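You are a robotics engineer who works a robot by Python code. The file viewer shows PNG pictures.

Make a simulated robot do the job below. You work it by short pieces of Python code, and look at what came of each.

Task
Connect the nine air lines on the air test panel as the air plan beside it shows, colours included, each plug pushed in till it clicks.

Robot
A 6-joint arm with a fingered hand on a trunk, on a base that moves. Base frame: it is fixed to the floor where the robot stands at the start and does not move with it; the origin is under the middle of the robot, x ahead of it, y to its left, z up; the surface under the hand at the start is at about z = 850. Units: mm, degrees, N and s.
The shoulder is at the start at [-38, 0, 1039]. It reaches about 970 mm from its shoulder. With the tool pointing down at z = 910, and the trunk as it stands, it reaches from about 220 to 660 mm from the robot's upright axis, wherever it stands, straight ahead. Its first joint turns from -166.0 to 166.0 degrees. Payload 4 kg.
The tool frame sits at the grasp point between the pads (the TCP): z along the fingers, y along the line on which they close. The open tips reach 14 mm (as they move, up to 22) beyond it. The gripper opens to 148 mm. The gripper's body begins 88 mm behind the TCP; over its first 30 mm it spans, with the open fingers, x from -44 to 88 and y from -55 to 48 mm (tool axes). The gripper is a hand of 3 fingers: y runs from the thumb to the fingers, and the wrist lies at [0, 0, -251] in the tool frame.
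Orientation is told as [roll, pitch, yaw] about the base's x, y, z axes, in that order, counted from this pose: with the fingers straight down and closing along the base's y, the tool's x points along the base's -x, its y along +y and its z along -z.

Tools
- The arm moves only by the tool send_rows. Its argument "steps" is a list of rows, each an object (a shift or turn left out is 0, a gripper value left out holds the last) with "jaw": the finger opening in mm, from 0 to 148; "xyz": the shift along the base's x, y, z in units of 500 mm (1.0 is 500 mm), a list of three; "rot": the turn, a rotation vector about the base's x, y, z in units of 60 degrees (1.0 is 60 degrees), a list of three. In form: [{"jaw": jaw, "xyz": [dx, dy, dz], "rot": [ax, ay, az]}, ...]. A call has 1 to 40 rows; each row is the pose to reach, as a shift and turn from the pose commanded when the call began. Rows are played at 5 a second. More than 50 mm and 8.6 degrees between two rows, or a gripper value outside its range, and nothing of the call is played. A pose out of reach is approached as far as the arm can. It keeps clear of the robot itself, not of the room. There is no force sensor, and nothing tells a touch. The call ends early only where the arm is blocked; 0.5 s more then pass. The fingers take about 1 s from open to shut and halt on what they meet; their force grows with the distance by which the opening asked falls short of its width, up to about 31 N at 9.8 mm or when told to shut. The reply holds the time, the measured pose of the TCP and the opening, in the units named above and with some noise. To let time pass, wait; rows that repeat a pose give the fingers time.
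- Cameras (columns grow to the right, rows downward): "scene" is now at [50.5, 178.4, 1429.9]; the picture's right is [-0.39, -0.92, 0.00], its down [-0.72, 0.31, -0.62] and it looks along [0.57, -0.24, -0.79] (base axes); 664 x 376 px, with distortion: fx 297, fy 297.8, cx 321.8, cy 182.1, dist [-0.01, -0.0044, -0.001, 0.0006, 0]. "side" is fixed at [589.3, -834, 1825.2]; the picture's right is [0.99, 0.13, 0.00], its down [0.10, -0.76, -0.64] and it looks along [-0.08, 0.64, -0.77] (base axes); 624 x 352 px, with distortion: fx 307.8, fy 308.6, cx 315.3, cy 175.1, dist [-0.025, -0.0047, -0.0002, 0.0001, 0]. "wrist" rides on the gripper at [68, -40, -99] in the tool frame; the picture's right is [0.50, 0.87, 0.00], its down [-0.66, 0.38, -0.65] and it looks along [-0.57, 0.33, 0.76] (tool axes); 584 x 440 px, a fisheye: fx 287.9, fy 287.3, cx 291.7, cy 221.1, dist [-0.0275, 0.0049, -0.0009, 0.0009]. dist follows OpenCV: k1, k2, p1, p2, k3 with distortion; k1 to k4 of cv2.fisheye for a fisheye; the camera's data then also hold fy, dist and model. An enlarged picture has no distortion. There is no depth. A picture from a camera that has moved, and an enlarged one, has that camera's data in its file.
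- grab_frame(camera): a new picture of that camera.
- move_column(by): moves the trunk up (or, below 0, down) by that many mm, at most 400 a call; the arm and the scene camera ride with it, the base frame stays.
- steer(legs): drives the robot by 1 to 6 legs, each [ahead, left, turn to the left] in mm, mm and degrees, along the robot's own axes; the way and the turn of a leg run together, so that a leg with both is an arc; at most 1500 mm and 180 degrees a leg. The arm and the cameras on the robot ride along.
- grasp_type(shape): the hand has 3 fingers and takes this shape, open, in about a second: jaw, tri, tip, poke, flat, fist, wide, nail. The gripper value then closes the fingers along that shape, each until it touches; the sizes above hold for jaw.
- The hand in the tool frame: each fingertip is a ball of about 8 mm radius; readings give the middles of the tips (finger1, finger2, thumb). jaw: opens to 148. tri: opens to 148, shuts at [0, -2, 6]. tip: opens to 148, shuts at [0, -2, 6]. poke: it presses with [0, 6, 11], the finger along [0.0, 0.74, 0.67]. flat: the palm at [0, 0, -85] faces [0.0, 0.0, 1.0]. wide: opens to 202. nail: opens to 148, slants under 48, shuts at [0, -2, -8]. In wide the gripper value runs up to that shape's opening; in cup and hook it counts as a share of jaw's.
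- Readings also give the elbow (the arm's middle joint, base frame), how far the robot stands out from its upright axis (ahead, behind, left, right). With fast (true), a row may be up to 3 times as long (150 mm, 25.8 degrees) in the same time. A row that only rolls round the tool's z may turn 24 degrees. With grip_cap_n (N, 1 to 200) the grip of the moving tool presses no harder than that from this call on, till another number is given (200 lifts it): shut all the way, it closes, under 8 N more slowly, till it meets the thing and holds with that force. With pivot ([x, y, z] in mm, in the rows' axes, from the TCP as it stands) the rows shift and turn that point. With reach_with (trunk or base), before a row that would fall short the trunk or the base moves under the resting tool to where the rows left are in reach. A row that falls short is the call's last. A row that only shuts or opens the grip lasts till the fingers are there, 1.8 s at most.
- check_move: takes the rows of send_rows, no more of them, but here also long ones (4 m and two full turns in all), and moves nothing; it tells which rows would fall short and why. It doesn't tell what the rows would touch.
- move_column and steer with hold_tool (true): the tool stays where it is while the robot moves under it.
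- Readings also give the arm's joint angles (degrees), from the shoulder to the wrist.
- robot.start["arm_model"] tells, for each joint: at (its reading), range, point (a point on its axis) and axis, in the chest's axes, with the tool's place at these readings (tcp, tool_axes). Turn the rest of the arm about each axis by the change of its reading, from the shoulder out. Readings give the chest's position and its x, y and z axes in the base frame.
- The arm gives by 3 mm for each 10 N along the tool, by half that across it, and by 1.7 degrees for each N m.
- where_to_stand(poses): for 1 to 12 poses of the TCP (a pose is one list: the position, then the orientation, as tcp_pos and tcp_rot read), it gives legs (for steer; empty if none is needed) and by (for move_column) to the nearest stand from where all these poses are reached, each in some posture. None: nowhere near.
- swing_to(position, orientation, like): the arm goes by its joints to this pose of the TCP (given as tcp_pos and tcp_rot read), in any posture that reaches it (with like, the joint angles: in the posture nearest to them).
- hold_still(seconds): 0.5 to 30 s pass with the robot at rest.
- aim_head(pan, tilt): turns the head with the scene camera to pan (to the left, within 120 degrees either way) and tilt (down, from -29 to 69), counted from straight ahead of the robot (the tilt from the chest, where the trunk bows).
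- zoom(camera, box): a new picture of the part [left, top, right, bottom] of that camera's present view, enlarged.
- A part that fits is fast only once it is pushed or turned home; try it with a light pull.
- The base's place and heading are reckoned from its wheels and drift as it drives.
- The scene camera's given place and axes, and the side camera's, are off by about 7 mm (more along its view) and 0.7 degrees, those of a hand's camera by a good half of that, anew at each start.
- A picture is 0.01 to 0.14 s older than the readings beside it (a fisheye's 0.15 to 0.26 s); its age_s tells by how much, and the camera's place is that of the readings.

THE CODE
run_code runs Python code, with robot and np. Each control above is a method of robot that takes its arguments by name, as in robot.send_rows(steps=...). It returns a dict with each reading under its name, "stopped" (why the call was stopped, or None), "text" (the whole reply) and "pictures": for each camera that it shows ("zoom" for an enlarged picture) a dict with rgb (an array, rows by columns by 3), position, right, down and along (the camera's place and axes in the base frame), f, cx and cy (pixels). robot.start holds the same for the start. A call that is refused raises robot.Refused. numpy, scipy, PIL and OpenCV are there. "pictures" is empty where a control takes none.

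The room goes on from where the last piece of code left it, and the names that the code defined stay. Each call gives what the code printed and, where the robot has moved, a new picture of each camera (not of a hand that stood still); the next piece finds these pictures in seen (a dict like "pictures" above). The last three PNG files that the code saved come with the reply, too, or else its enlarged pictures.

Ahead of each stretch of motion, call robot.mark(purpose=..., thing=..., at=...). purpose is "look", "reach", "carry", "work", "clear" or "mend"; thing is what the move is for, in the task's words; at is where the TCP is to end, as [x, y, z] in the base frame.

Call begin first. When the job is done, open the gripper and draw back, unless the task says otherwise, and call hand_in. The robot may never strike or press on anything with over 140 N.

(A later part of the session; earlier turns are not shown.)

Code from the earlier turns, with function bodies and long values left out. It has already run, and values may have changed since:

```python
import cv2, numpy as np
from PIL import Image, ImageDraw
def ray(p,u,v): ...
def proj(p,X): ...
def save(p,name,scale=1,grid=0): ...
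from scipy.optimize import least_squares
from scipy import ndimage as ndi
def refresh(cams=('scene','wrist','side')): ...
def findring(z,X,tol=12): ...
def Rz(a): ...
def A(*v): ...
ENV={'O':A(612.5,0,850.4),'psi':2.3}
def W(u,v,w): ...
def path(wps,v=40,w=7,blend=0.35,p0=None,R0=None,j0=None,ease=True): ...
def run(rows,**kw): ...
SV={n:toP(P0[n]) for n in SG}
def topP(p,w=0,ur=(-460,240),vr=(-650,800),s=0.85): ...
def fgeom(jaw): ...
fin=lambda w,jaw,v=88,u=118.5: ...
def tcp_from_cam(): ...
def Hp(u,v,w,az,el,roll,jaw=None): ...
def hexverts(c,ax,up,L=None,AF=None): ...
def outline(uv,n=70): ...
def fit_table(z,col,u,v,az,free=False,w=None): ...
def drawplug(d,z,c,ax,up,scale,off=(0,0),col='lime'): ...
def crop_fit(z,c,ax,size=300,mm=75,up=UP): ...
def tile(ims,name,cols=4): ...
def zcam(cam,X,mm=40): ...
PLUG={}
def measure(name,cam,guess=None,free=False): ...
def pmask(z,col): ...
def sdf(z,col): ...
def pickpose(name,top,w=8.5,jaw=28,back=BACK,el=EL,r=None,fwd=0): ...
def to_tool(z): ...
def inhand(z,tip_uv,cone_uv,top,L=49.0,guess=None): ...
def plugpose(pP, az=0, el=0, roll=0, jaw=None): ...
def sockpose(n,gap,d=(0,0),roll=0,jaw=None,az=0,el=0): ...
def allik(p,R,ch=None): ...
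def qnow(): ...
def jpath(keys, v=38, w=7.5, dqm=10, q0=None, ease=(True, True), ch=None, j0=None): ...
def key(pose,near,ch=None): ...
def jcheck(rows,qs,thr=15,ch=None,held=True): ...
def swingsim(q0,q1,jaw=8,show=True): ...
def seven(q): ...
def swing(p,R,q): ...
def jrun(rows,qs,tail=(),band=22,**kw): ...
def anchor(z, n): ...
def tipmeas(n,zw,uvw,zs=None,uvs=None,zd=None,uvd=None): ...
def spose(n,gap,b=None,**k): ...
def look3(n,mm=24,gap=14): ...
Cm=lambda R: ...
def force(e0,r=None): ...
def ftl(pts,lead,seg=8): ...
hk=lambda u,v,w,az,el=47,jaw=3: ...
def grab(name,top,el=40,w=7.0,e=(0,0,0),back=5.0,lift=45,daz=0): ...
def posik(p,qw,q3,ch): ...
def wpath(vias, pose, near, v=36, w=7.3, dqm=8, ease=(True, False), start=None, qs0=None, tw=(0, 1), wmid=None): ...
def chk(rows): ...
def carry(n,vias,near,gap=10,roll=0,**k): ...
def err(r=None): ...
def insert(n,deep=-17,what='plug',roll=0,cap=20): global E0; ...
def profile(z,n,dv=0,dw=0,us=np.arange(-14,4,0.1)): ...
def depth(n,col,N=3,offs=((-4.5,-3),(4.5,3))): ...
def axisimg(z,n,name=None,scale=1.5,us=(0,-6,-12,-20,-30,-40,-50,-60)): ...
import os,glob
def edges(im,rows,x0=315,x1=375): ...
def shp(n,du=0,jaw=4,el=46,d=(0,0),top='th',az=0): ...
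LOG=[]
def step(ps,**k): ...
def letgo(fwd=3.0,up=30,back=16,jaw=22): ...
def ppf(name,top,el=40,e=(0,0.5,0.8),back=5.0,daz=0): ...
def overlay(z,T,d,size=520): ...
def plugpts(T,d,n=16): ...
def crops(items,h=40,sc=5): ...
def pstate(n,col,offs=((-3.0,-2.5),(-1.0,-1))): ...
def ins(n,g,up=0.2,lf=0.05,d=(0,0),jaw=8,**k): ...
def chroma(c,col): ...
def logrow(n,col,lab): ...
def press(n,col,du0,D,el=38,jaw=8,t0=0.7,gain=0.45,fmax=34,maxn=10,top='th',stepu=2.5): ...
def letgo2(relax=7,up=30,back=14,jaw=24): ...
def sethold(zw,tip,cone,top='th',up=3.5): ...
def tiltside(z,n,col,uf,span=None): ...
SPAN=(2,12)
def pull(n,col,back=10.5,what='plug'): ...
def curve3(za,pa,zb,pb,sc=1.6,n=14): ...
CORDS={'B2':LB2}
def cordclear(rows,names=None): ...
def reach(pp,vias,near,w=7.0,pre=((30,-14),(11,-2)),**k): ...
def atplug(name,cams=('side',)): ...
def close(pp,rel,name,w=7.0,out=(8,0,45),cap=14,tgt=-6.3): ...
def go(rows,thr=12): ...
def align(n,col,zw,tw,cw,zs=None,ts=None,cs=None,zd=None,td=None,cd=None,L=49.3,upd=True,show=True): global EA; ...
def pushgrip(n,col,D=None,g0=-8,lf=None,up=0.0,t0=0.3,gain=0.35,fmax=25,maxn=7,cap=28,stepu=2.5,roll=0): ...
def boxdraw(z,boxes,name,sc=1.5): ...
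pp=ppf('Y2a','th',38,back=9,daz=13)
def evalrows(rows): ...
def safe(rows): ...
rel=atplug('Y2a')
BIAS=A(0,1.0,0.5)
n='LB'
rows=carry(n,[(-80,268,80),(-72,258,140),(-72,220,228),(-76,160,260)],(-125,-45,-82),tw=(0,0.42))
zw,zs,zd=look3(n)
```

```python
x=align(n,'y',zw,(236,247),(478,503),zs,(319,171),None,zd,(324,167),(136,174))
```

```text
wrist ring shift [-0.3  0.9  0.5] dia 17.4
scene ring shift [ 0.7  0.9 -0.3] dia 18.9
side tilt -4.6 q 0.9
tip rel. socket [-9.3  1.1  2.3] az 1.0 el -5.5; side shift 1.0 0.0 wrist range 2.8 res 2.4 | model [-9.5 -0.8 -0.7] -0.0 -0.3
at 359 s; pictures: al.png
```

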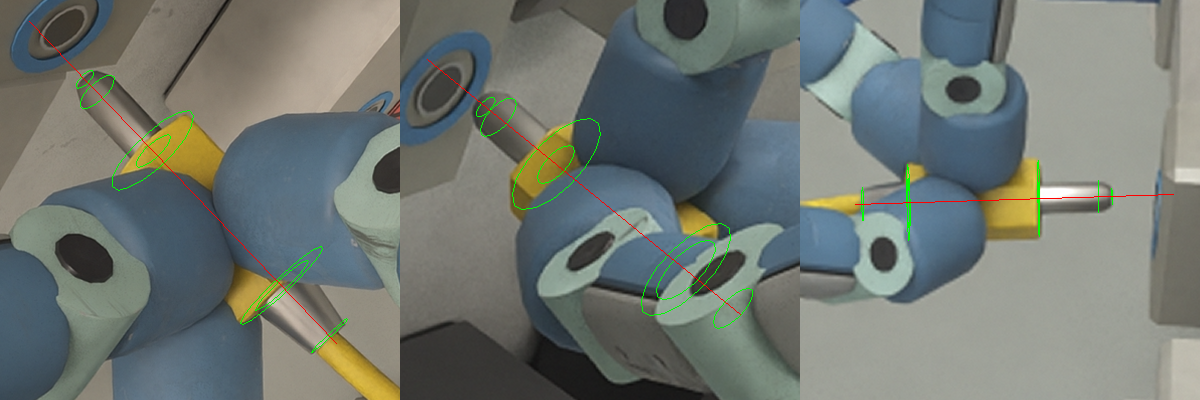

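```python
robot.mark(purpose='work',thing='yellow plug into LIFT B',at=ins(n,-14)[0].tolist())
ok=pushgrip(n,'y'); print(ok)
if ok: z=pull(n,'y',11,'the yellow plug in LIFT B')
save(LOG[-1][5],'z.png')
```

```text
t 360.5 stopped None tcp [580.5, 88.6, 1077.4] [-37.9, -1.9, 94.1] err [-1.   0.8  2. ] [0.1 0.  0. ] open 15.8
  -8.6 cmd [-26.7  -1.3  10.3] err [-1.   0.9  2. ] hex  -8.94 ( 0.2) rear-up   nan deg (edge nan q 0.0) [ 2.8  2.6 -6.1]
 -11.1 cmd [-24.2  -0.8  10.3] err [-2.5  1.4  1.1] hex  -7.49 ( 0.3) rear-up   nan deg (edge nan q 0.0) [ 4.3  2.6 -2.3]
 -13.6 cmd [-21.7  -0.3  10.3] err [-2.4 -0.4  1.3] hex  -6.25 ( 0.2) rear-up   nan deg (edge nan q 0.0) [3.7 2.6 0.4]
 -16.1 cmd [-19.2  -0.3  10.3] err [-3.6  0.6  1.4] hex  -5.89 ( 0.2) rear-up   nan deg (edge nan q 0.0) [3.7 2.6 0.4]
 -18.6 cmd [-16.7  -0.   10.3] err [-5.6  0.3  1.3] hex  -5.56 ( 0.1) rear-up   nan deg (edge nan q 0.0) [4.5 4.5 1.1]
 -18.6 cmd [-16.7   0.1  10.3] err [-4.6 -0.   2.2] hex  -5.30 ( 0.3) rear-up   nan deg (edge nan q 0.0) [4.5 4.5 0.9]
 -21.1 cmd [-14.2   0.1  10.3] err [-4.8 -0.2  2.6] hex  -2.61 ( 0.1) rear-up   9.8 deg (edge -6.3 q 0.2) [4.5 4.5 0.9]
 -23.6 cmd [-11.7   0.1  10.3] err [-5.9 -0.4  0.9] hex  -1.04 ( 0.2) rear-up   nan deg (edge nan q 0.0) [4.5 4.5 0.9]
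True
t 365.1 stopped None tcp [588.0, 89.1, 1076.6] [-38.1, -1.8, 94.2] err [2.5 1.5 1.2] [ 0.  -0.2  0.1] open 16.2
  pull cmd [-22.7  -1.6  10.3] err [2.5 1.4 1.2] hex  -0.98 ( 0.2) rear-up   nan deg (edge nan q 0.0) [ 2.1  1.7 -1.9]
at 365 s; pictures: scene, wrist, side, z.png
```

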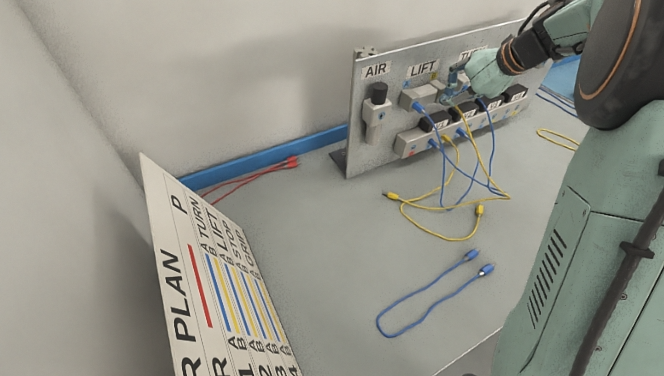

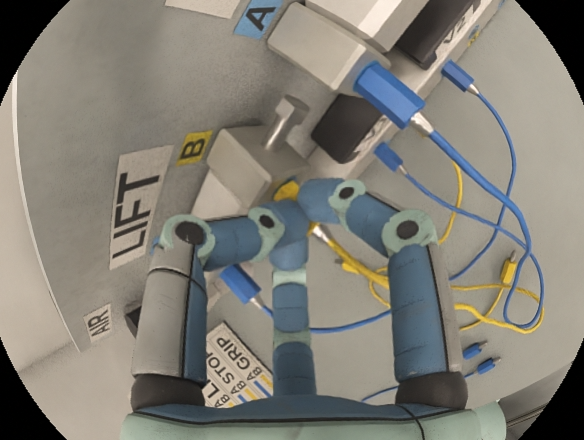

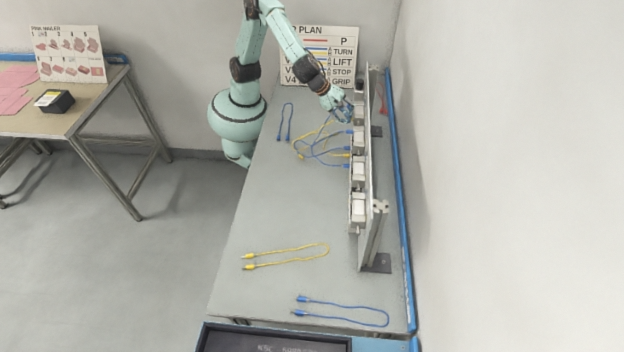

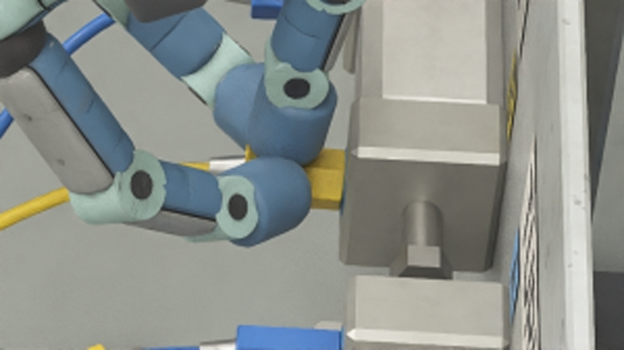

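```python
def tiltside(z,n,col,uf,span=None):
    span=span or SPAN; ts=np.arange(-14,0,0.04); us=np.arange(uf-span[1],uf-span[0],0.7); ed=[]; gs=[]
    dn=Rz(-ENV['psi'])@np.array(z['down']); e=-A(0,dn[1],dn[2]); e/=np.linalg.norm(e)
    for u in us:
        P=W(*(SV[n]+A(u,0,0)))+np.outer(ts,Rz(ENV['psi'])@e); uv=proj(z,P)
        c=np.stack([ndi.map_coordinates(z['rgb'][...,k].astype(float),[uv[:,1],uv[:,0]],order=1) for k in range(3)],1)
        g=np.gradient(ndi.gaussian_filter1d(chroma(c,col),5)); m=(ts>-11)&(ts<-4); i=np.argmax(np.where(m,g,-1e9)); w_=np.clip(g[max(i-10,0):i+11],0,None)**2+1e-9; ed.append((ts[max(i-10,0):i+11]*w_).sum()/w_.sum()); gs.append(g[i])
    ed=np.array(ed); gs=np.array(gs); ref=np.median(gs[-4:]); ok=(gs>0.65*ref)&(np.abs(ed-np.median(ed[-4:]))<0.25+0.12*(us[-1]-us))
    bad=np.where(~ok)[0]; bad=bad[bad<len(us)-4]
    if len(bad): ok[:bad.max()+2]=False
    if ok.sum()<7 or ref<=0.2: return np.nan,np.nan,0.
    so=least_squares(lambda x:x[0]+x[1]*(us[ok]-uf)-ed[ok],[np.median(ed[ok]),0],loss='cauchy',f_scale=0.12)
    return -np.degrees(so.x[1]),so.x[0],float(np.mean(np.abs(so.fun)<0.25))
SPAN=(1.5,21); print(tiltside(z,n,'y',-1))
rows=letgo(fwd=2.5,up=38,back=28); robot.mark(purpose='clear',thing='yellow plug in LIFT B',at=rows[-1][0].tolist())
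r=run(rows); refresh()
z1=zcam('scene',W(-130,150,50),200); z2=zcam('side',W(-150,150,50),190); z3=zcam('scene',W(130,560,3),200)
save(z1,'a.png',1.6); save(z2,'b.png',1.6); topP(z3,2,(-60,230),(330,790),2.0).save('c.png')
```

```text
(nan, nan, 0.0)
t 366.6 stopped None tcp [561.7, 86.4, 1113.1] [-38.0, -1.9, 94.1] err [ 1.7 -0.  -0.3] [ 0.1 -0.1  0. ] open 24.8
at 367 s; pictures: scene, wrist, side, a.png, b.png, c.png
```

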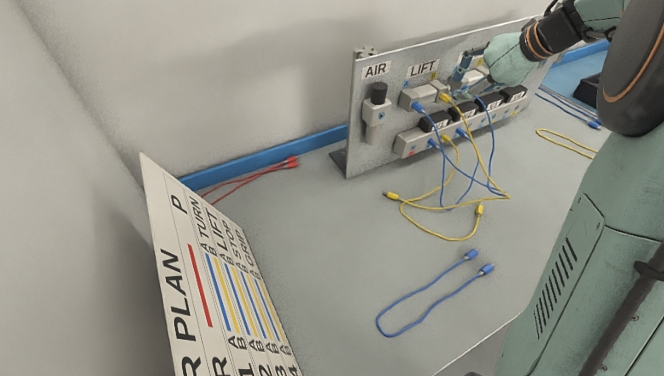

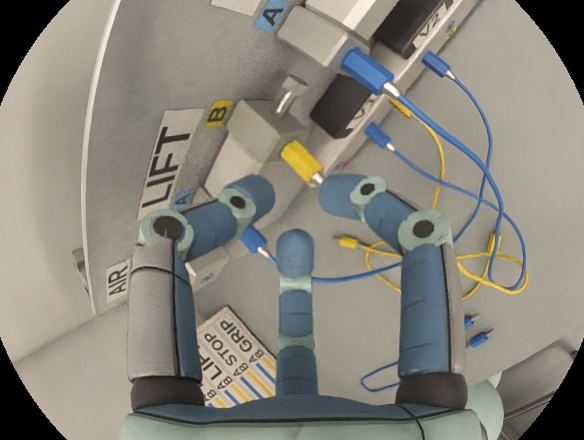

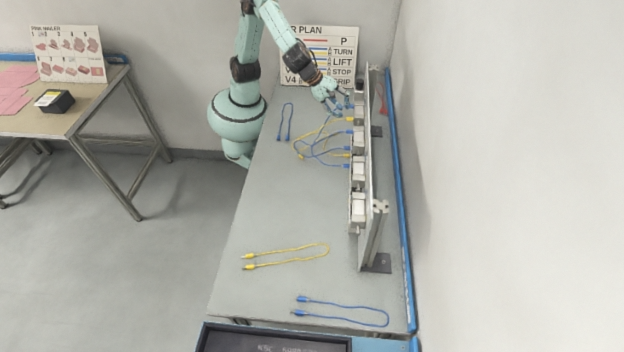

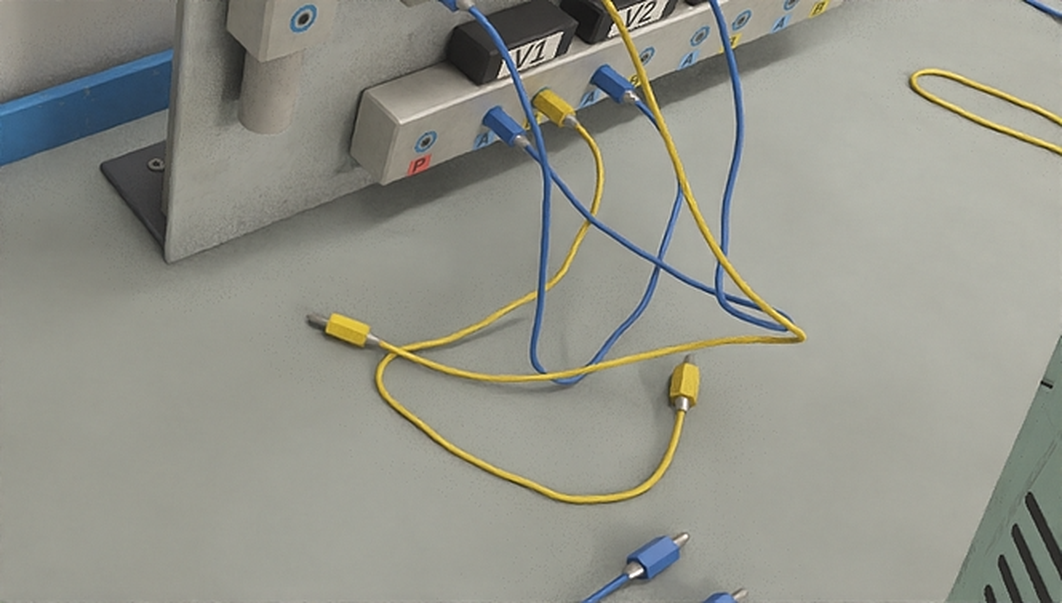

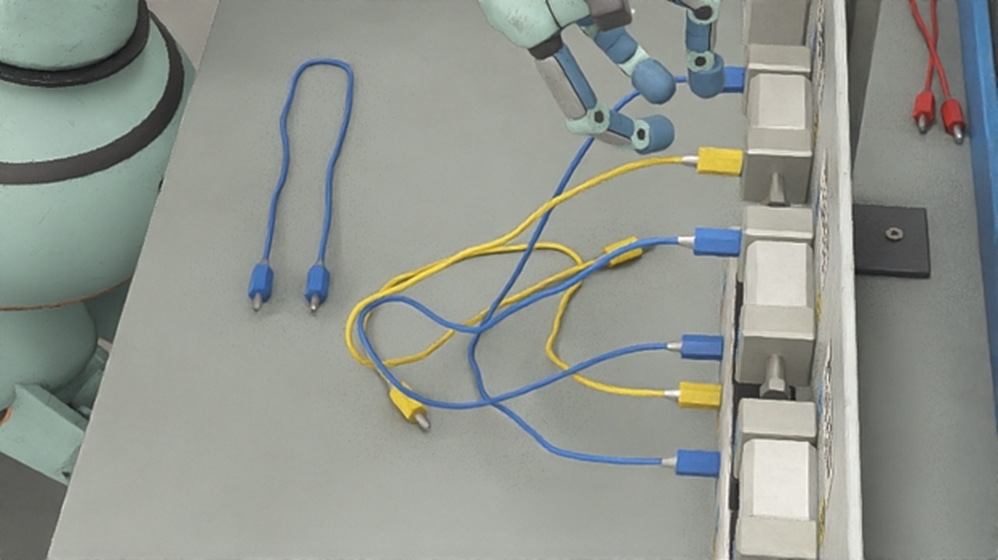

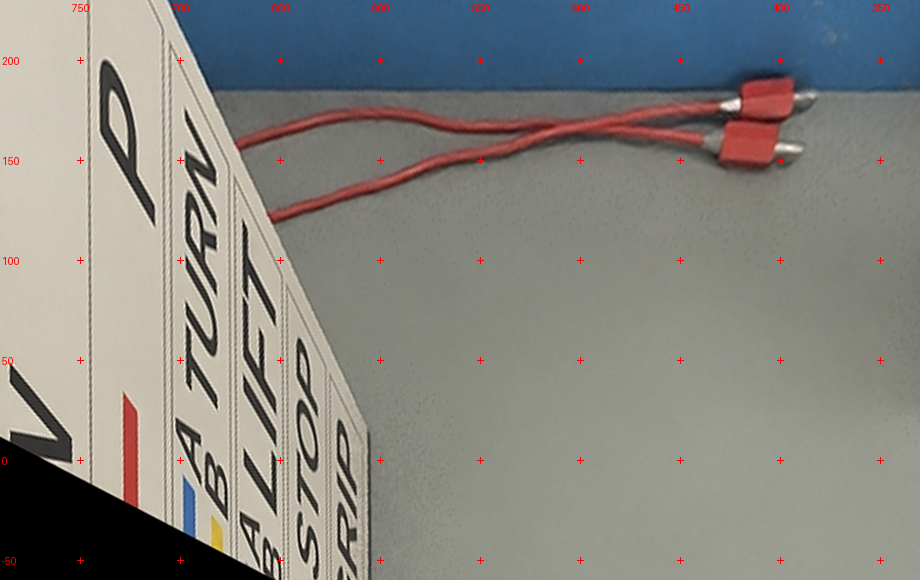

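```python
CORDS['Y2']=curve3(z1,[(378,342),(430,364),(490,379),(560,375),(640,357),(720,343),(795,340),(800,333),(770,310),(725,260),(685,180),(650,95),(608,3)],z2,[(590,262),(540,285),(490,312),(430,350),(380,365),(350,345),(352,312),(400,280),(470,253),(515,235),(570,192),(640,162),(665,159)])
CORDS['B3']=curve3(z1,[(638,100),(665,135),(679,185),(662,255),(645,305),(605,350),(565,383),(535,360),(541,290),(546,180),(522,100),(490,28),(470,8)],z2,[(663,461),(610,460),(555,450),(515,418),(483,390),(473,345),(490,310),(525,255),(560,190),(590,140),(625,100),(660,82)])
print(CORDS['Y2'][::8].round().tolist()); print(CORDS['B3'][::8].round().tolist())
PLUG['Y2b']=(-68,255,40); ims=[measure('Y2b','scene')]; tile(ims,'m.png')
for el,daz in((42,0),(42,-10),(50,0),(50,-10),(36,-10)):
    ps=ppf('Y2b','th',el,back=8,daz=daz)(7); print(el,daz,[q.round().tolist() for q in allik(ps[0],ps[1])]); cordclear([ps])
```

```text
[[-96.0, 220.0, 6.0], [-135.0, 190.0, 5.0], [-165.0, 150.0, 13.0], [-187.0, 104.0, 32.0], [-216.0, 63.0, 52.0], [-239.0, 64.0, 82.0], [-217.0, 82.0, 104.0], [-183.0, 88.0, 120.0], [-147.0, 86.0, 141.0], [-117.0, 88.0, 168.0], [-87.0, 91.0, 194.0], [-58.0, 90.0, 209.0]]
[[-38.0, -26.0, 75.0], [-72.0, -21.0, 66.0], [-102.0, -5.0, 57.0], [-132.0, 33.0, 42.0], [-159.0, 79.0, 26.0], [-168.0, 129.0, 0.0], [-156.0, 157.0, 20.0], [-136.0, 152.0, 67.0], [-120.0, 151.0, 108.0], [-105.0, 153.0, 147.0], [-88.0, 162.0, 176.0], [-67.0, 167.0, 200.0]]
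Y2b scene [-71.1 236.   33.8] fit 0.93
42 0 [[46.0, 26.0, 120.0, -102.0, -57.0, -146.0], [47.0, 26.0, 120.0, 78.0, 57.0, 34.0]]
cords {'B2': (45, 'hand', 0), 'B3': (-8, 'hand', 0), 'Y2': (16, 'tip', 0)}
42 -10 [[45.0, 24.0, 126.0, -91.0, -52.0, -148.0], [46.0, 24.0, 126.0, 89.0, 52.0, 32.0]]
cords {'B2': (61, 'hand', 0), 'B3': (1, 'cam', 0), 'Y2': (15, 'tip', 0)}
50 0 [[43.0, 23.0, 119.0, -109.0, -50.0, -137.0], [43.0, 23.0, 119.0, 71.0, 50.0, 43.0]]
cords {'B2': (71, 'hand', 0), 'B3': (-5, 'hand', 0), 'Y2': (16, 'tip', 0)}
50 -10 [[42.0, 21.0, 124.0, -99.0, -44.0, -137.0], [42.0, 21.0, 124.0, 81.0, 44.0, 43.0]]
cords {'B2': (80, 'cam', 0), 'B3': (6, 'hand', 0), 'Y2': (15, 'tip', 0)}
36 -10 [[48.0, 26.0, 126.0, -86.0, -58.0, -155.0], [48.0, 26.0, 126.0, 94.0, 58.0, 25.0]]
cords {'B2': (47, 'hand', 0), 'B3': (-6, 'cam', 0), 'Y2': (15, 'tip', 0)}
at 367 s; pictures: m.png
```

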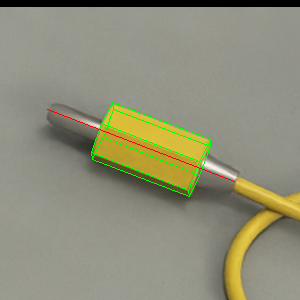

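```python
pp=ppf('Y2b','th',46,back=8.5,daz=-9)
for vias in([(-62,165,258),(-68,245,190),(-80,255,100)],[(-62,165,256),(-62,240,200),(-70,262,110)],[(-60,160,256),(-58,235,200),(-62,255,100)]):
    rr,qs=wpath(vias,pp(7+30,fwd=-4),(-95,-48,-143)); print(len(rr),evalrows(rr))
rows=reach(pp,[(-62,165,256),(-62,240,200),(-70,262,110)],(-95,-48,-143),pre=((30,-4),(11,-1)))
```

```text
10 (np.float64(-1.0), 35, -14, 22)
10 (np.float64(-0.4), 35, -16, 22)
10 (np.float64(0.3), 31, -12, 23)
13 rows; ik err 0.0 max dq 7 limit margin 22 min|q5| 48 q [  44.2   22.3  124.2  -95.6  -48.3 -142.9] [(-2, 'tip-table', 12), (5, 'finger-table', 12)]
every row is in reach
cords {'B2': (65, 'finger', 0), 'B3': (-16, 'cam', 8), 'Y2': (15, 'tip', 12)}
[[  52.    8.   95. -130.  -58.  -79.]
 [  44.    2.  120. -113.  -53. -112.]
 [  45.   18.  124. -100.  -50. -137.]]
at 367 s; pictures: scene, wrist, side
```

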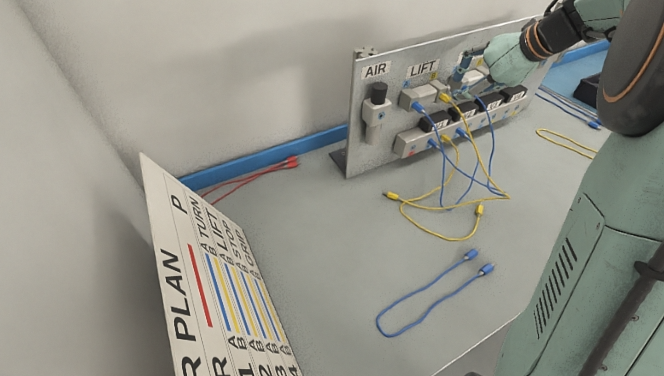

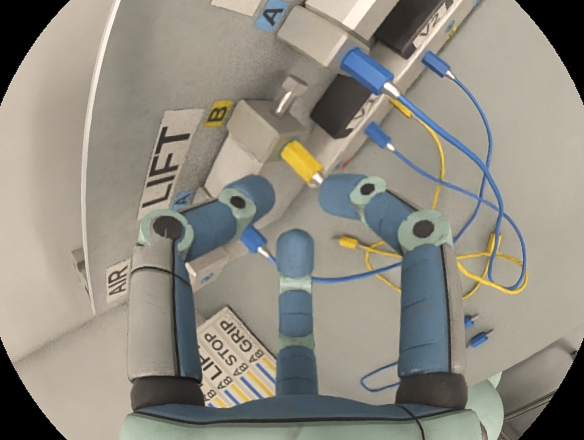

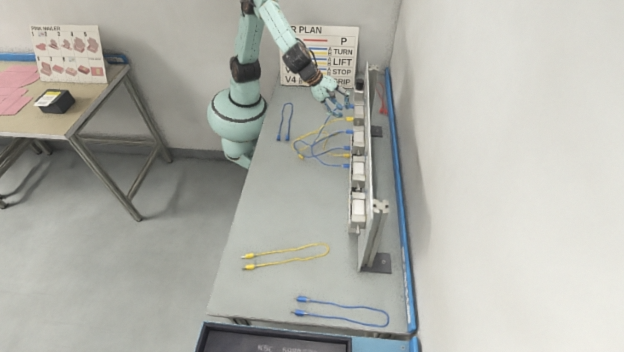

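```python
def off(ps,d): return (ps[0]+Rz(ENV['psi'])@np.array(d,float),)+tuple(ps[1:])
rows,qs=wpath([(-62,165,256),(-62,250,205),(-72,285,115)],off(pp(7+27),(-8,28,0)),(-95,-48,-143))
rows+=path([off(pp(7+19),(-1,3,0)),pp(7+9),pp(7)+(7,)],v=14,p0=rows[-1][0],R0=rows[-1][1],j0=rows[-1][2],ease=False); chk(rows); cordclear(rows); safe(rows)
robot.mark(purpose='reach',thing='free yellow plug for V2 B',at=pp(7)[0].tolist())
r=run(rows,grip_cap_n=8); rel=atplug('Y2b')
```

```text
15 rows; ik err 0.0 max dq 7 limit margin 18 min|q5| 48 q [  44.2   22.3  124.2  -95.6  -48.3 -142.9] [(-2, 'tip-table', 14), (5, 'finger-table', 14)]
every row is in reach
cords {'B2': (64, 'finger', 0), 'B3': (-3, 'cam', 11), 'Y2': (15, 'tip', 14)}
t 369.8 stopped None tcp [527.5, 232.3, 871.7] [-44.3, -0.1, 117.6] err [0.8 1.4 1.7] [ 0.2 -0.2  0.1] open 27.7
Y2b wrist [-72.1 229.9  34.7] fit 0.61
tips mid [-7.5  0.5  7.8] wrist fit [-4.2 -4.5] -> tips rel. plug [-3.3  5. ] daz 0.9
at 370 s; pictures: scene, wrist, side, m.png
```

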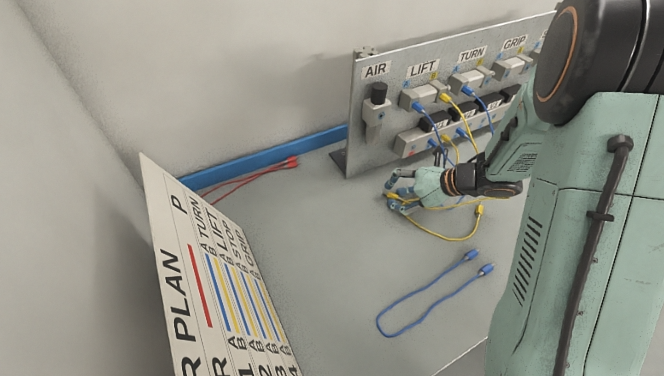

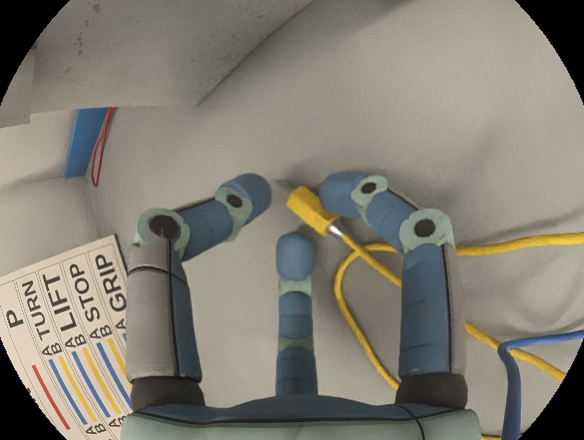

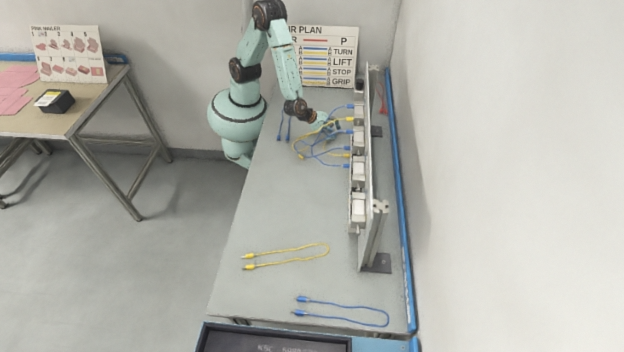

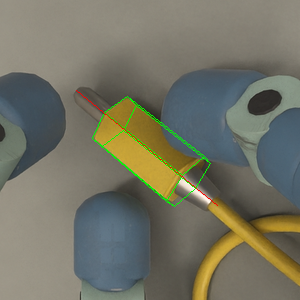

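```python
zw=close(pp,(-3.3,4.3),'Y2b',w=6.0,out=(12,30,42),tgt=-6.0)
```

```text
t 380.5 stopped None tcp [526.5, 226.4, 868.4] [-44.3, -0.1, 117.6] err [1.9 1.1 1.7] [ 0.2 -0.2  0.1] open 15.7
[[10.5, 2.7, 3.9], [-10.8, 4.5, 4.0], [0.4, -9.4, 1.6]]
t 382.1 stopped None tcp [516.9, 256.1, 911.5] [-44.3, -0.1, 117.5] err [ 0.5 -0.4  2.8] [ 0.2 -0.2  0. ] open 15.8
[[11.1, 2.5, 3.2], [-10.8, 2.9, 3.0], [-0.4, -5.8, 1.4]]
at 382 s; pictures: scene, wrist, side, 1354_zoom.png
```

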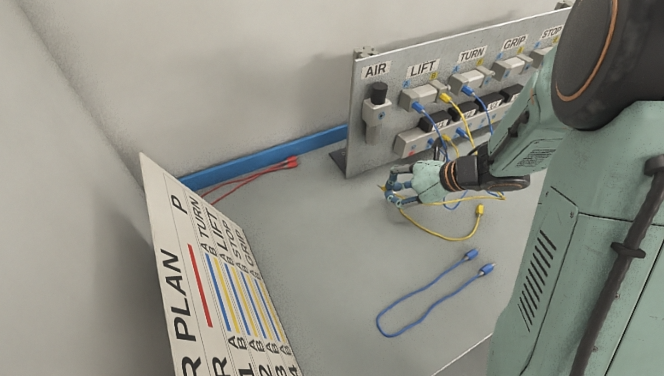

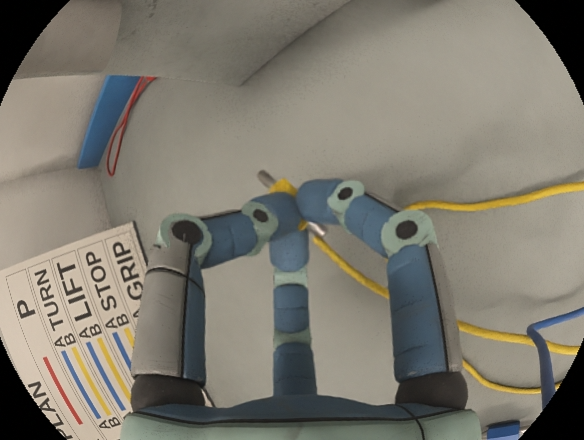

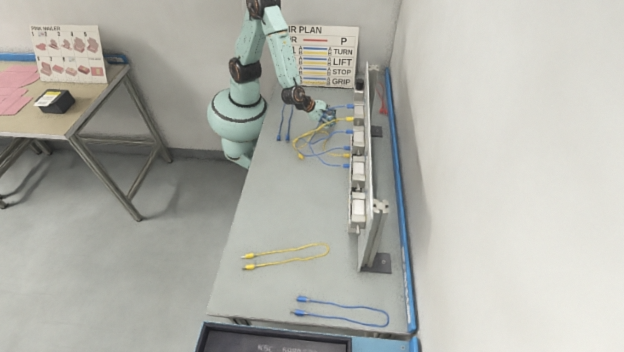

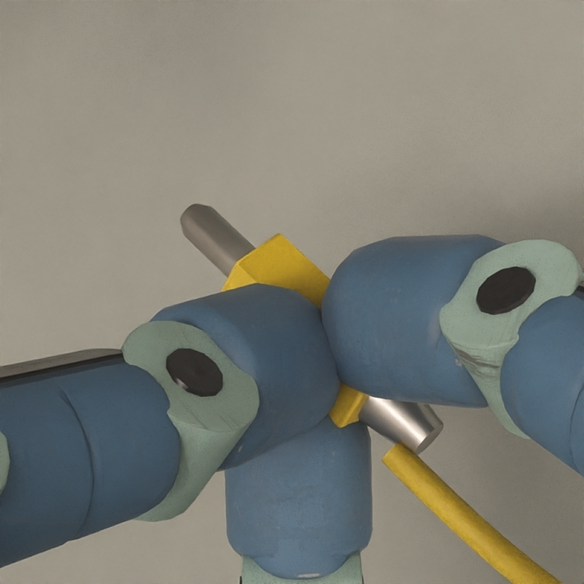

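```python
refresh(); Tn,Rn=tcp_from_cam(); zw=zcam('wrist',Tn+Rn@A(0,-5,16),38)
```

```text
at 382 s; pictures: 1359_zoom.png
```

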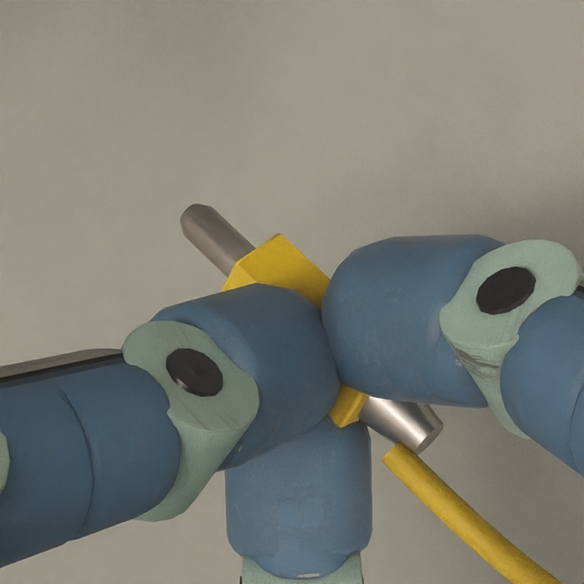

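```python
sethold(zw,(189,212),(430,439)); BIAS=A(0,1.0,1.2); n='V2B'
vias=[(-95,275,130),(-125,215,210),(-150,50,225),(-140,-70,160)]
rr,qs=wpath(vias,spose(n,40,b=BIAS+A(0,0,-6)),(-105,-50,-112)); print(len(rr),evalrows(rr))
rows=carry(n,vias,(-105,-50,-112)); cordclear(rows)
```

```text
tip [ -3.5 -20.9  32. ] cone [ 1.6 14.9 -2.8] pitch above tool z 45.9 yaw -5.9
{'tip': array([ -3.5, -22.2,  30.5]), 'ax': array([-0.1, -0.8,  0.6]), 'top': 'th'}
18 (np.float64(-10.2), 55, 5, 13)
21 rows; ik err 0.0 max dq 6 limit margin 13 min|q5| 39 q [  56.7   34.5   87.1 -112.6  -39.1 -103.2] [(25, 'tip-manif', 20)]
every row is in reach
[[  43.   12.  129.  -99.  -48. -137.]
 [  63.   -1.  121. -105.  -44. -121.]
 [  60.   32.   91. -111.  -41. -107.]]
[-53. 284.  66.] [-64. 292. 132.] [-81. 254. 188.] [-96. 189. 211.] [-106.  118.  217.] [-113.   46.  219.] [-112.  -21.  200.] [-104.  -73.  157.] [-64. -73. 102.] [-26. -70.  74.] [-10. -70.  72.] cords {'B2': (20, 'hand', 20), 'B3': (5, 'cam', 0), 'Y2': (43, 'tip', 9)}
at 382 s; pictures: scene, wrist, side
```

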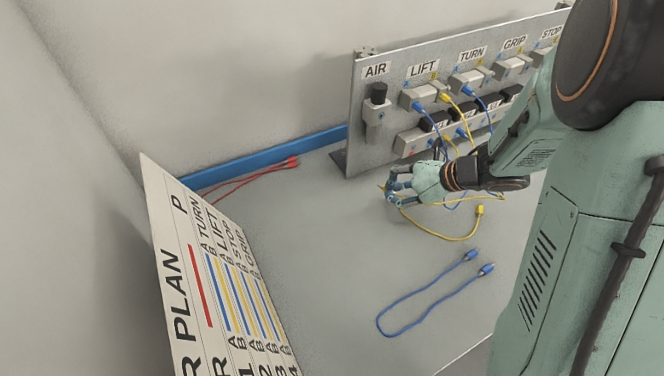

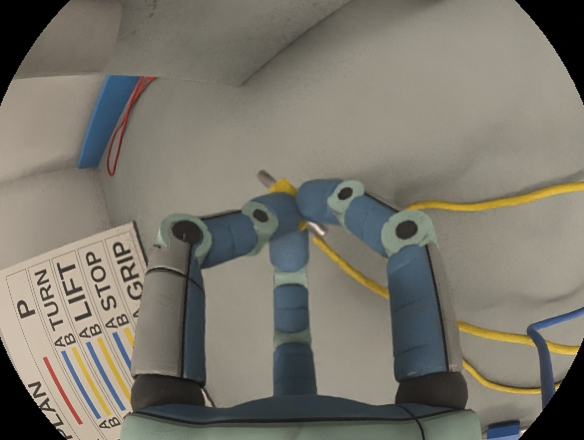

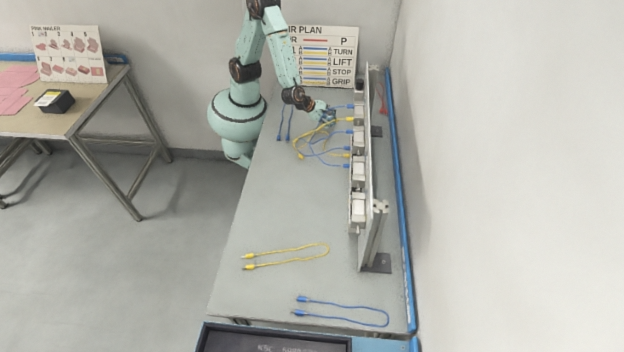

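```python
safe(rows); robot.mark(purpose='carry',thing='yellow plug to V2 B',at=spose(n,10)[0].tolist())
r=go(rows); zw,zs,zd=look3(n)
```

```text
t 386.7 stopped None tcp [569.8, -68.3, 933.3] [-41.3, 6.9, 86.8] err [1.3 0.3 1.2] [-0.1  0.1  0.1] open 15.7
at 387 s; pictures: scene, wrist, side, 1367_zoom.png, 1368_zoom.png, 1369_zoom.png
```

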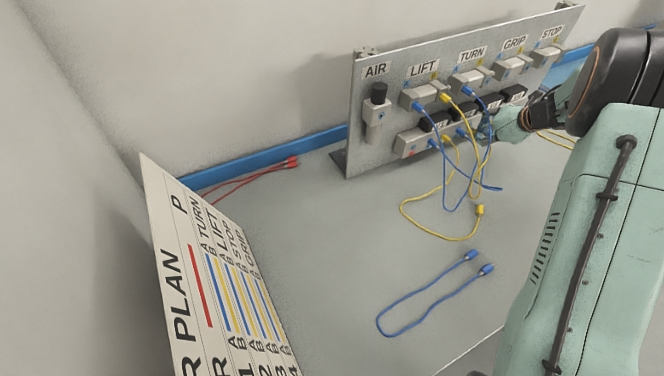

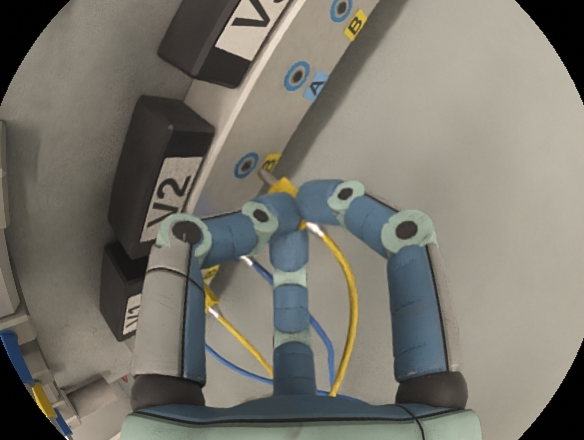

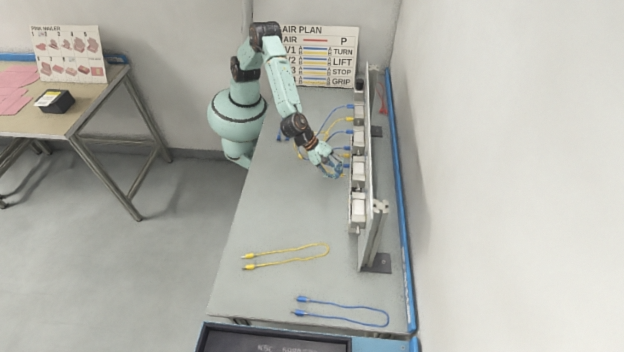

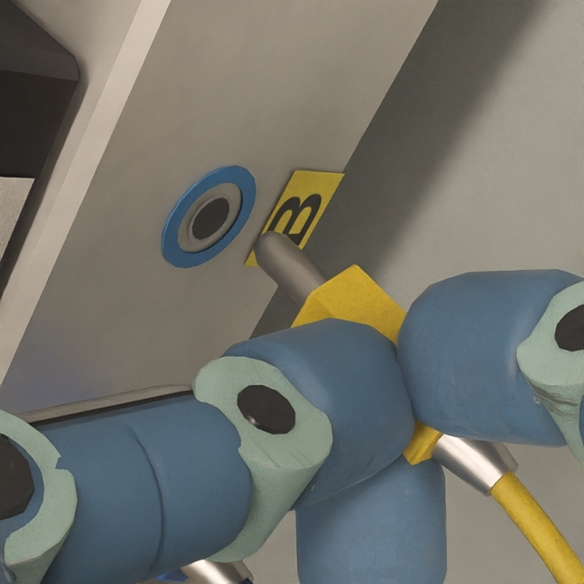

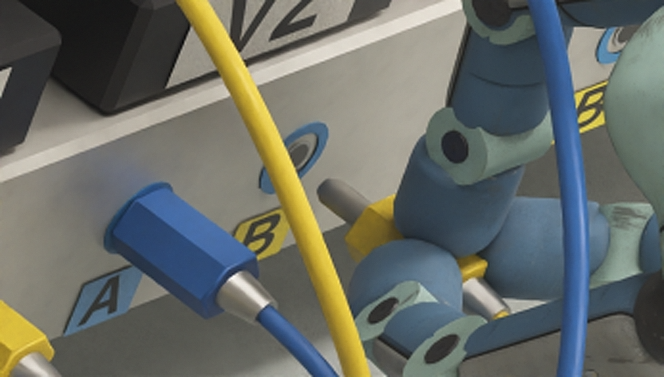

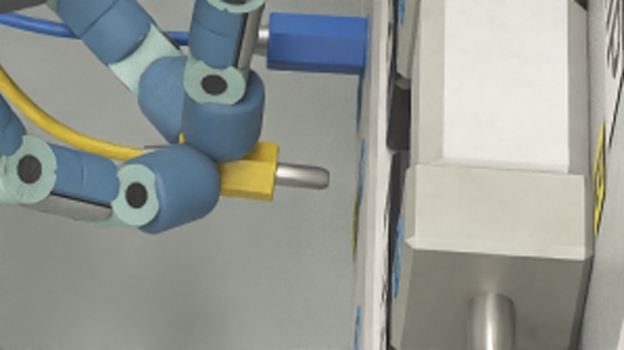

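```python
ANCH={'scene':A(0.7,0.85,-0.33)}
def anchor(z,n):
    X=W(*SV[n]); f=findring(z,X,8); q=dict(z)
    if f is None or not 16.5<f[1]<20.5:
        q['position']=z['position']+ANCH.get(z['cam'],0); print(z['cam'],'no ring: stored shift'); return q
    o,d=ray(z,*f[0]); sft=(X-o)-d*((X-o)@d); q['position']=z['position']+sft; ANCH[z['cam']]=sft; print(z['cam'],'ring shift',sft,'dia %.1f'%f[1]); return q
x=align(n,'y',zw,(264,240),(504,483),zs,(325,187),(499,313),zd,(329,179),(144,158))
```

```text
wrist ring shift [0.9 0.3 0.8] dia 17.4
scene no ring: stored shift
side tilt 2.7 q 1.0
tip rel. socket [-8.2 -1.6 -2.5] az -2.8 el 1.5; side shift 0.9 0.2 wrist range 3.5 res 2.8 | model [-9.6 -1.1 -0.8] 0.2 0.0
at 387 s; pictures: al.png
```

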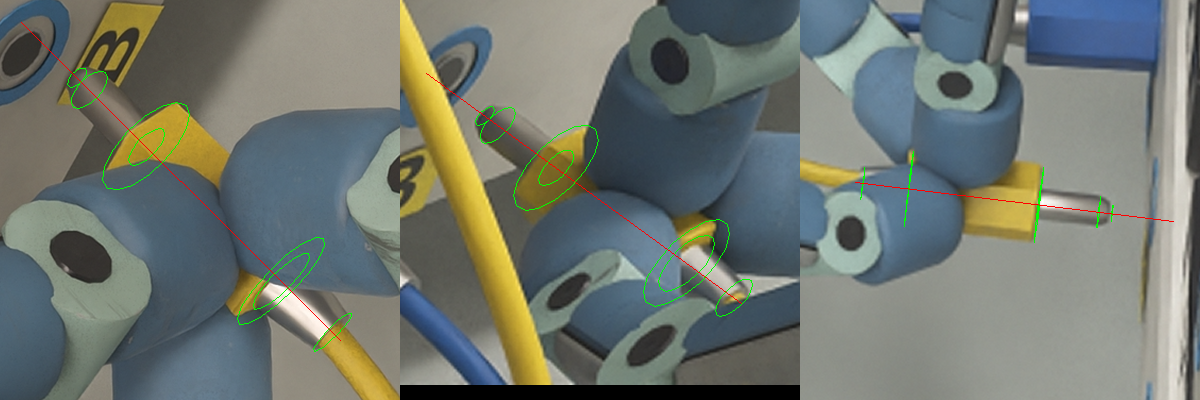

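```python
robot.mark(purpose='work',thing='yellow plug into V2 B',at=ins(n,-14)[0].tolist())
ok=pushgrip(n,'y'); print(ok)
if ok: z=pull(n,'y',11,'the yellow plug in V2 B')
save(LOG[-1][5],'z.png')
```

```text
t 388.3 stopped None tcp [584.0, -67.8, 935.0] [-42.5, 3.5, 89.3] err [-1.8  1.2  1.5] [ 0.1  0.2 -0.1] open 15.8
  -9.3 cmd [-29.6  -0.9   8.7] err [-1.7  1.3  1.5] hex  -6.90 ( 0.1) rear-up  -1.7 deg (edge -6.8 q 1.0) [ 3.7  2.9 -5.8]
 -11.8 cmd [-27.1  -0.4   9.4] err [-1.7 -0.4  1.1] hex  -6.66 ( 0.1) rear-up   0.2 deg (edge -6.7 q 1.0) [ 3.7  2.9 -2.9]
 -14.3 cmd [-24.6  -0.1   9.5] err [-2.7 -0.1  1.2] hex  -6.01 ( 0.0) rear-up  -1.1 deg (edge -6.7 q 1.0) [ 3.7  4.1 -0.8]
 -16.8 cmd [-22.1   0.1  10. ] err [-4.8  0.1  0.4] hex  -5.79 ( 0.0) rear-up  -0.8 deg (edge -6.9 q 1.0) [ 3.7  4.1 -0.8]
 -19.3 cmd [-19.6   0.5  10.3] err [-4.7  1.3  0.8] hex  -5.17 ( 0.1) rear-up   nan deg (edge nan q 0.0) [ 3.7  4.1 -0.8]
 -21.8 cmd [-17.1   0.5  10.3] err [-4.3  1.   0.3] hex  -1.49 ( 0.1) rear-up   nan deg (edge nan q 0.0) [ 2.7  4.1 -0.8]
 -24.3 cmd [-14.6   0.5  10.3] err [-5.9 -0.   1.5] hex  -0.84 (-0.0) rear-up   nan deg (edge nan q 0.0) [2.7 4.1 0.5]
True
t 392.8 stopped None tcp [592.0, -66.4, 935.3] [-42.6, 3.4, 89.3] err [2.2 2.8 0.2] [ 0.2  0.1 -0.1] open 15.4
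  pull cmd [-25.6  -1.3  10.3] err [2.3 2.7 0.2] hex  -0.84 ( 0.0) rear-up  -0.5 deg (edge -6.5 q 1.0) [ 1.8  2.4 -2. ]
at 393 s; pictures: scene, wrist, side, z.png
```

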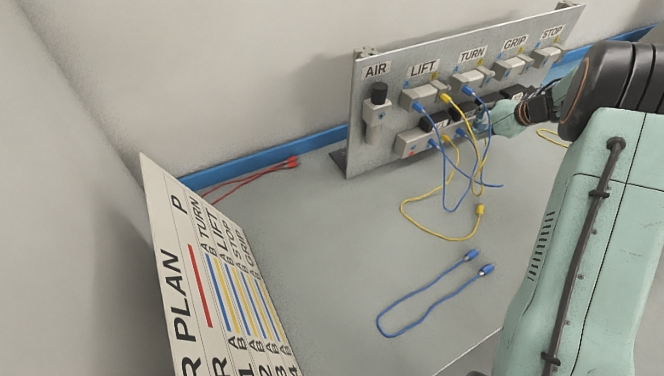

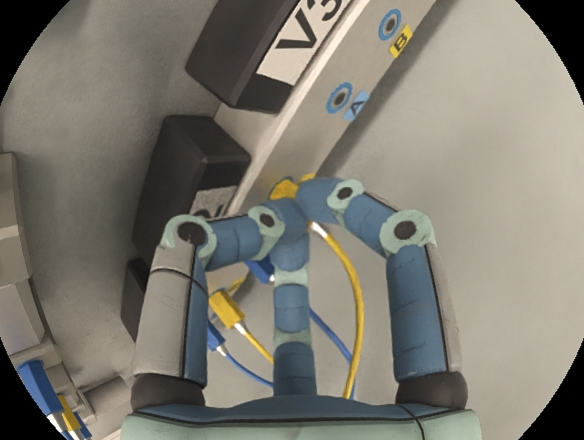

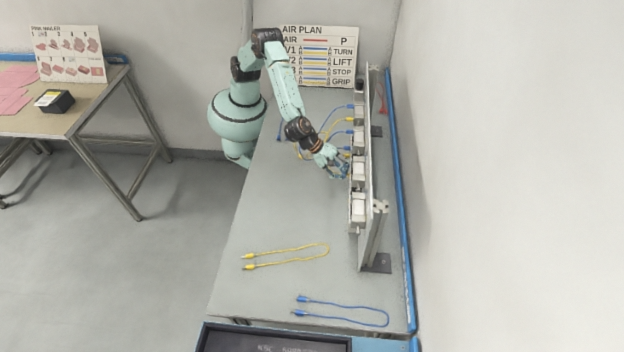

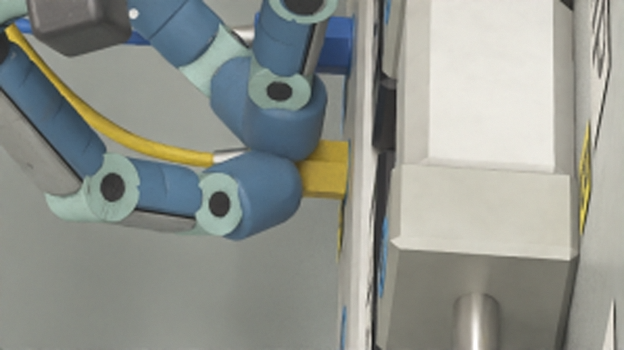

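```python
rows=letgo(fwd=2.5,up=35,back=22); rows+=path([off(rows[-1],(-50,-45,60))],v=30,p0=rows[-1][0],j0=25,ease=False); robot.mark(purpose='clear',thing='yellow plug in V2 B',at=rows[-1][0].tolist())
r=run(rows); refresh()
z1=zcam('scene',W(-150,70,70),170); z2=zcam('side',W(-160,70,70),170)
save(z1,'a.png',1.6); save(z2,'b.png',1.6)
PLUG['B1a']=(-284,184,-87); PLUG['B1b']=(-324,182,-87)
for nm in('Y1b','B1a','B1b'): measure(nm,'scene')
```

```text
t 395.0 stopped None tcp [523.0, -114.1, 1032.3] [-42.6, 3.4, 89.3] err [0.6 3.2 2.2] [ 0.2  0.1 -0.1] open 24.6
Y1b scene [-206.9   75.2  -54. ] fit 0.89
B1a scene [-284.4  184.6  -87.8] fit 0.71
B1b scene [-324.3  182.4  -87.4] fit 0.74
at 395 s; pictures: scene, wrist, side, a.png, b.png
```

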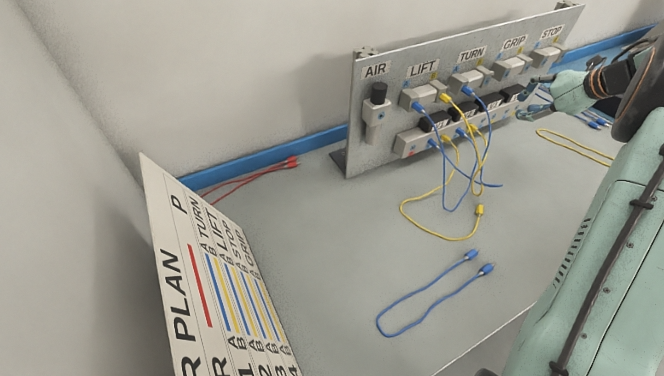

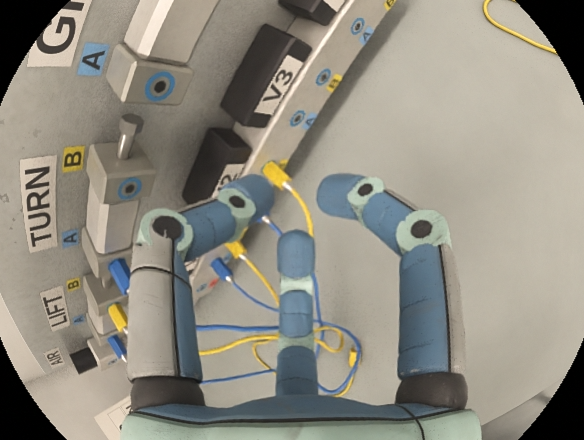

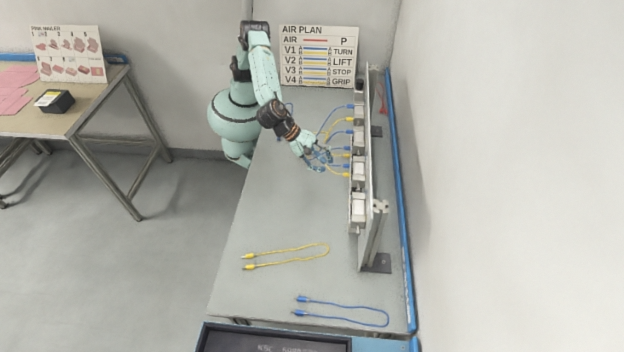

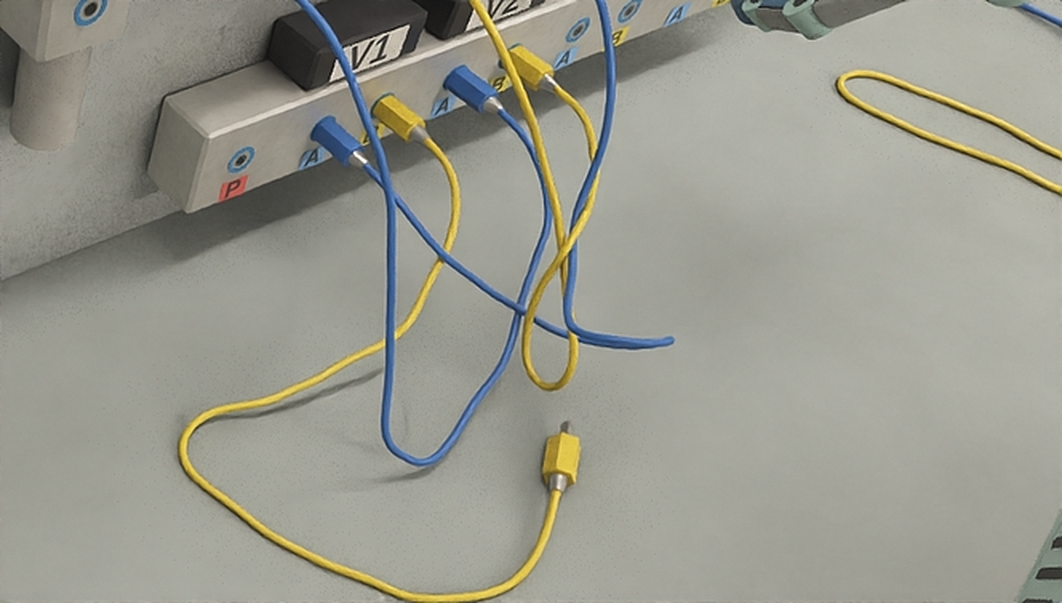

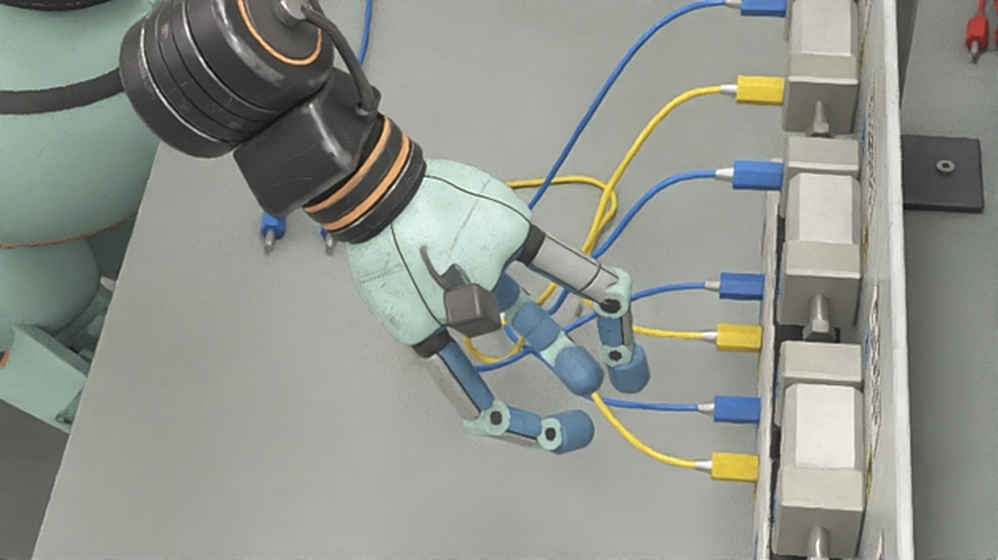

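```python
import json,re
fs=sorted(glob.glob('pics/*.png'),key=lambda f:int(re.findall(r'\d+',os.path.basename(f))[0])); print(len(fs),fs[:3])
im=Image.open(fs[600]); print(fs[600],{k:str(v)[:300] for k,v in im.info.items()})
```

```text
1382 ['pics/000_scene.png', 'pics/000_wrist.png', 'pics/000_side.png']
pics/591_side.png {}
at 395 s; pictures: none, as the robot has not moved
```

```python
sel=[]
for f in fs:
    k=int(re.findall(r'\d+',os.path.basename(f))[0])
    if 480<=k<=625 and 'side' not in f: sel.append(f)
print(len(sel)); ims=[]
for f in sel:
    im=Image.open(f).convert('RGB'); im.thumbnail((150,110)); c=Image.new('RGB',(150,110)); c.paste(im,(0,0)); ImageDraw.Draw(c).text((2,2),os.path.basename(f)[:5],fill='red'); ims.append(c)
tile(ims,'a.png',11)
```

```text
105
at 395 s; pictures: a.png
```

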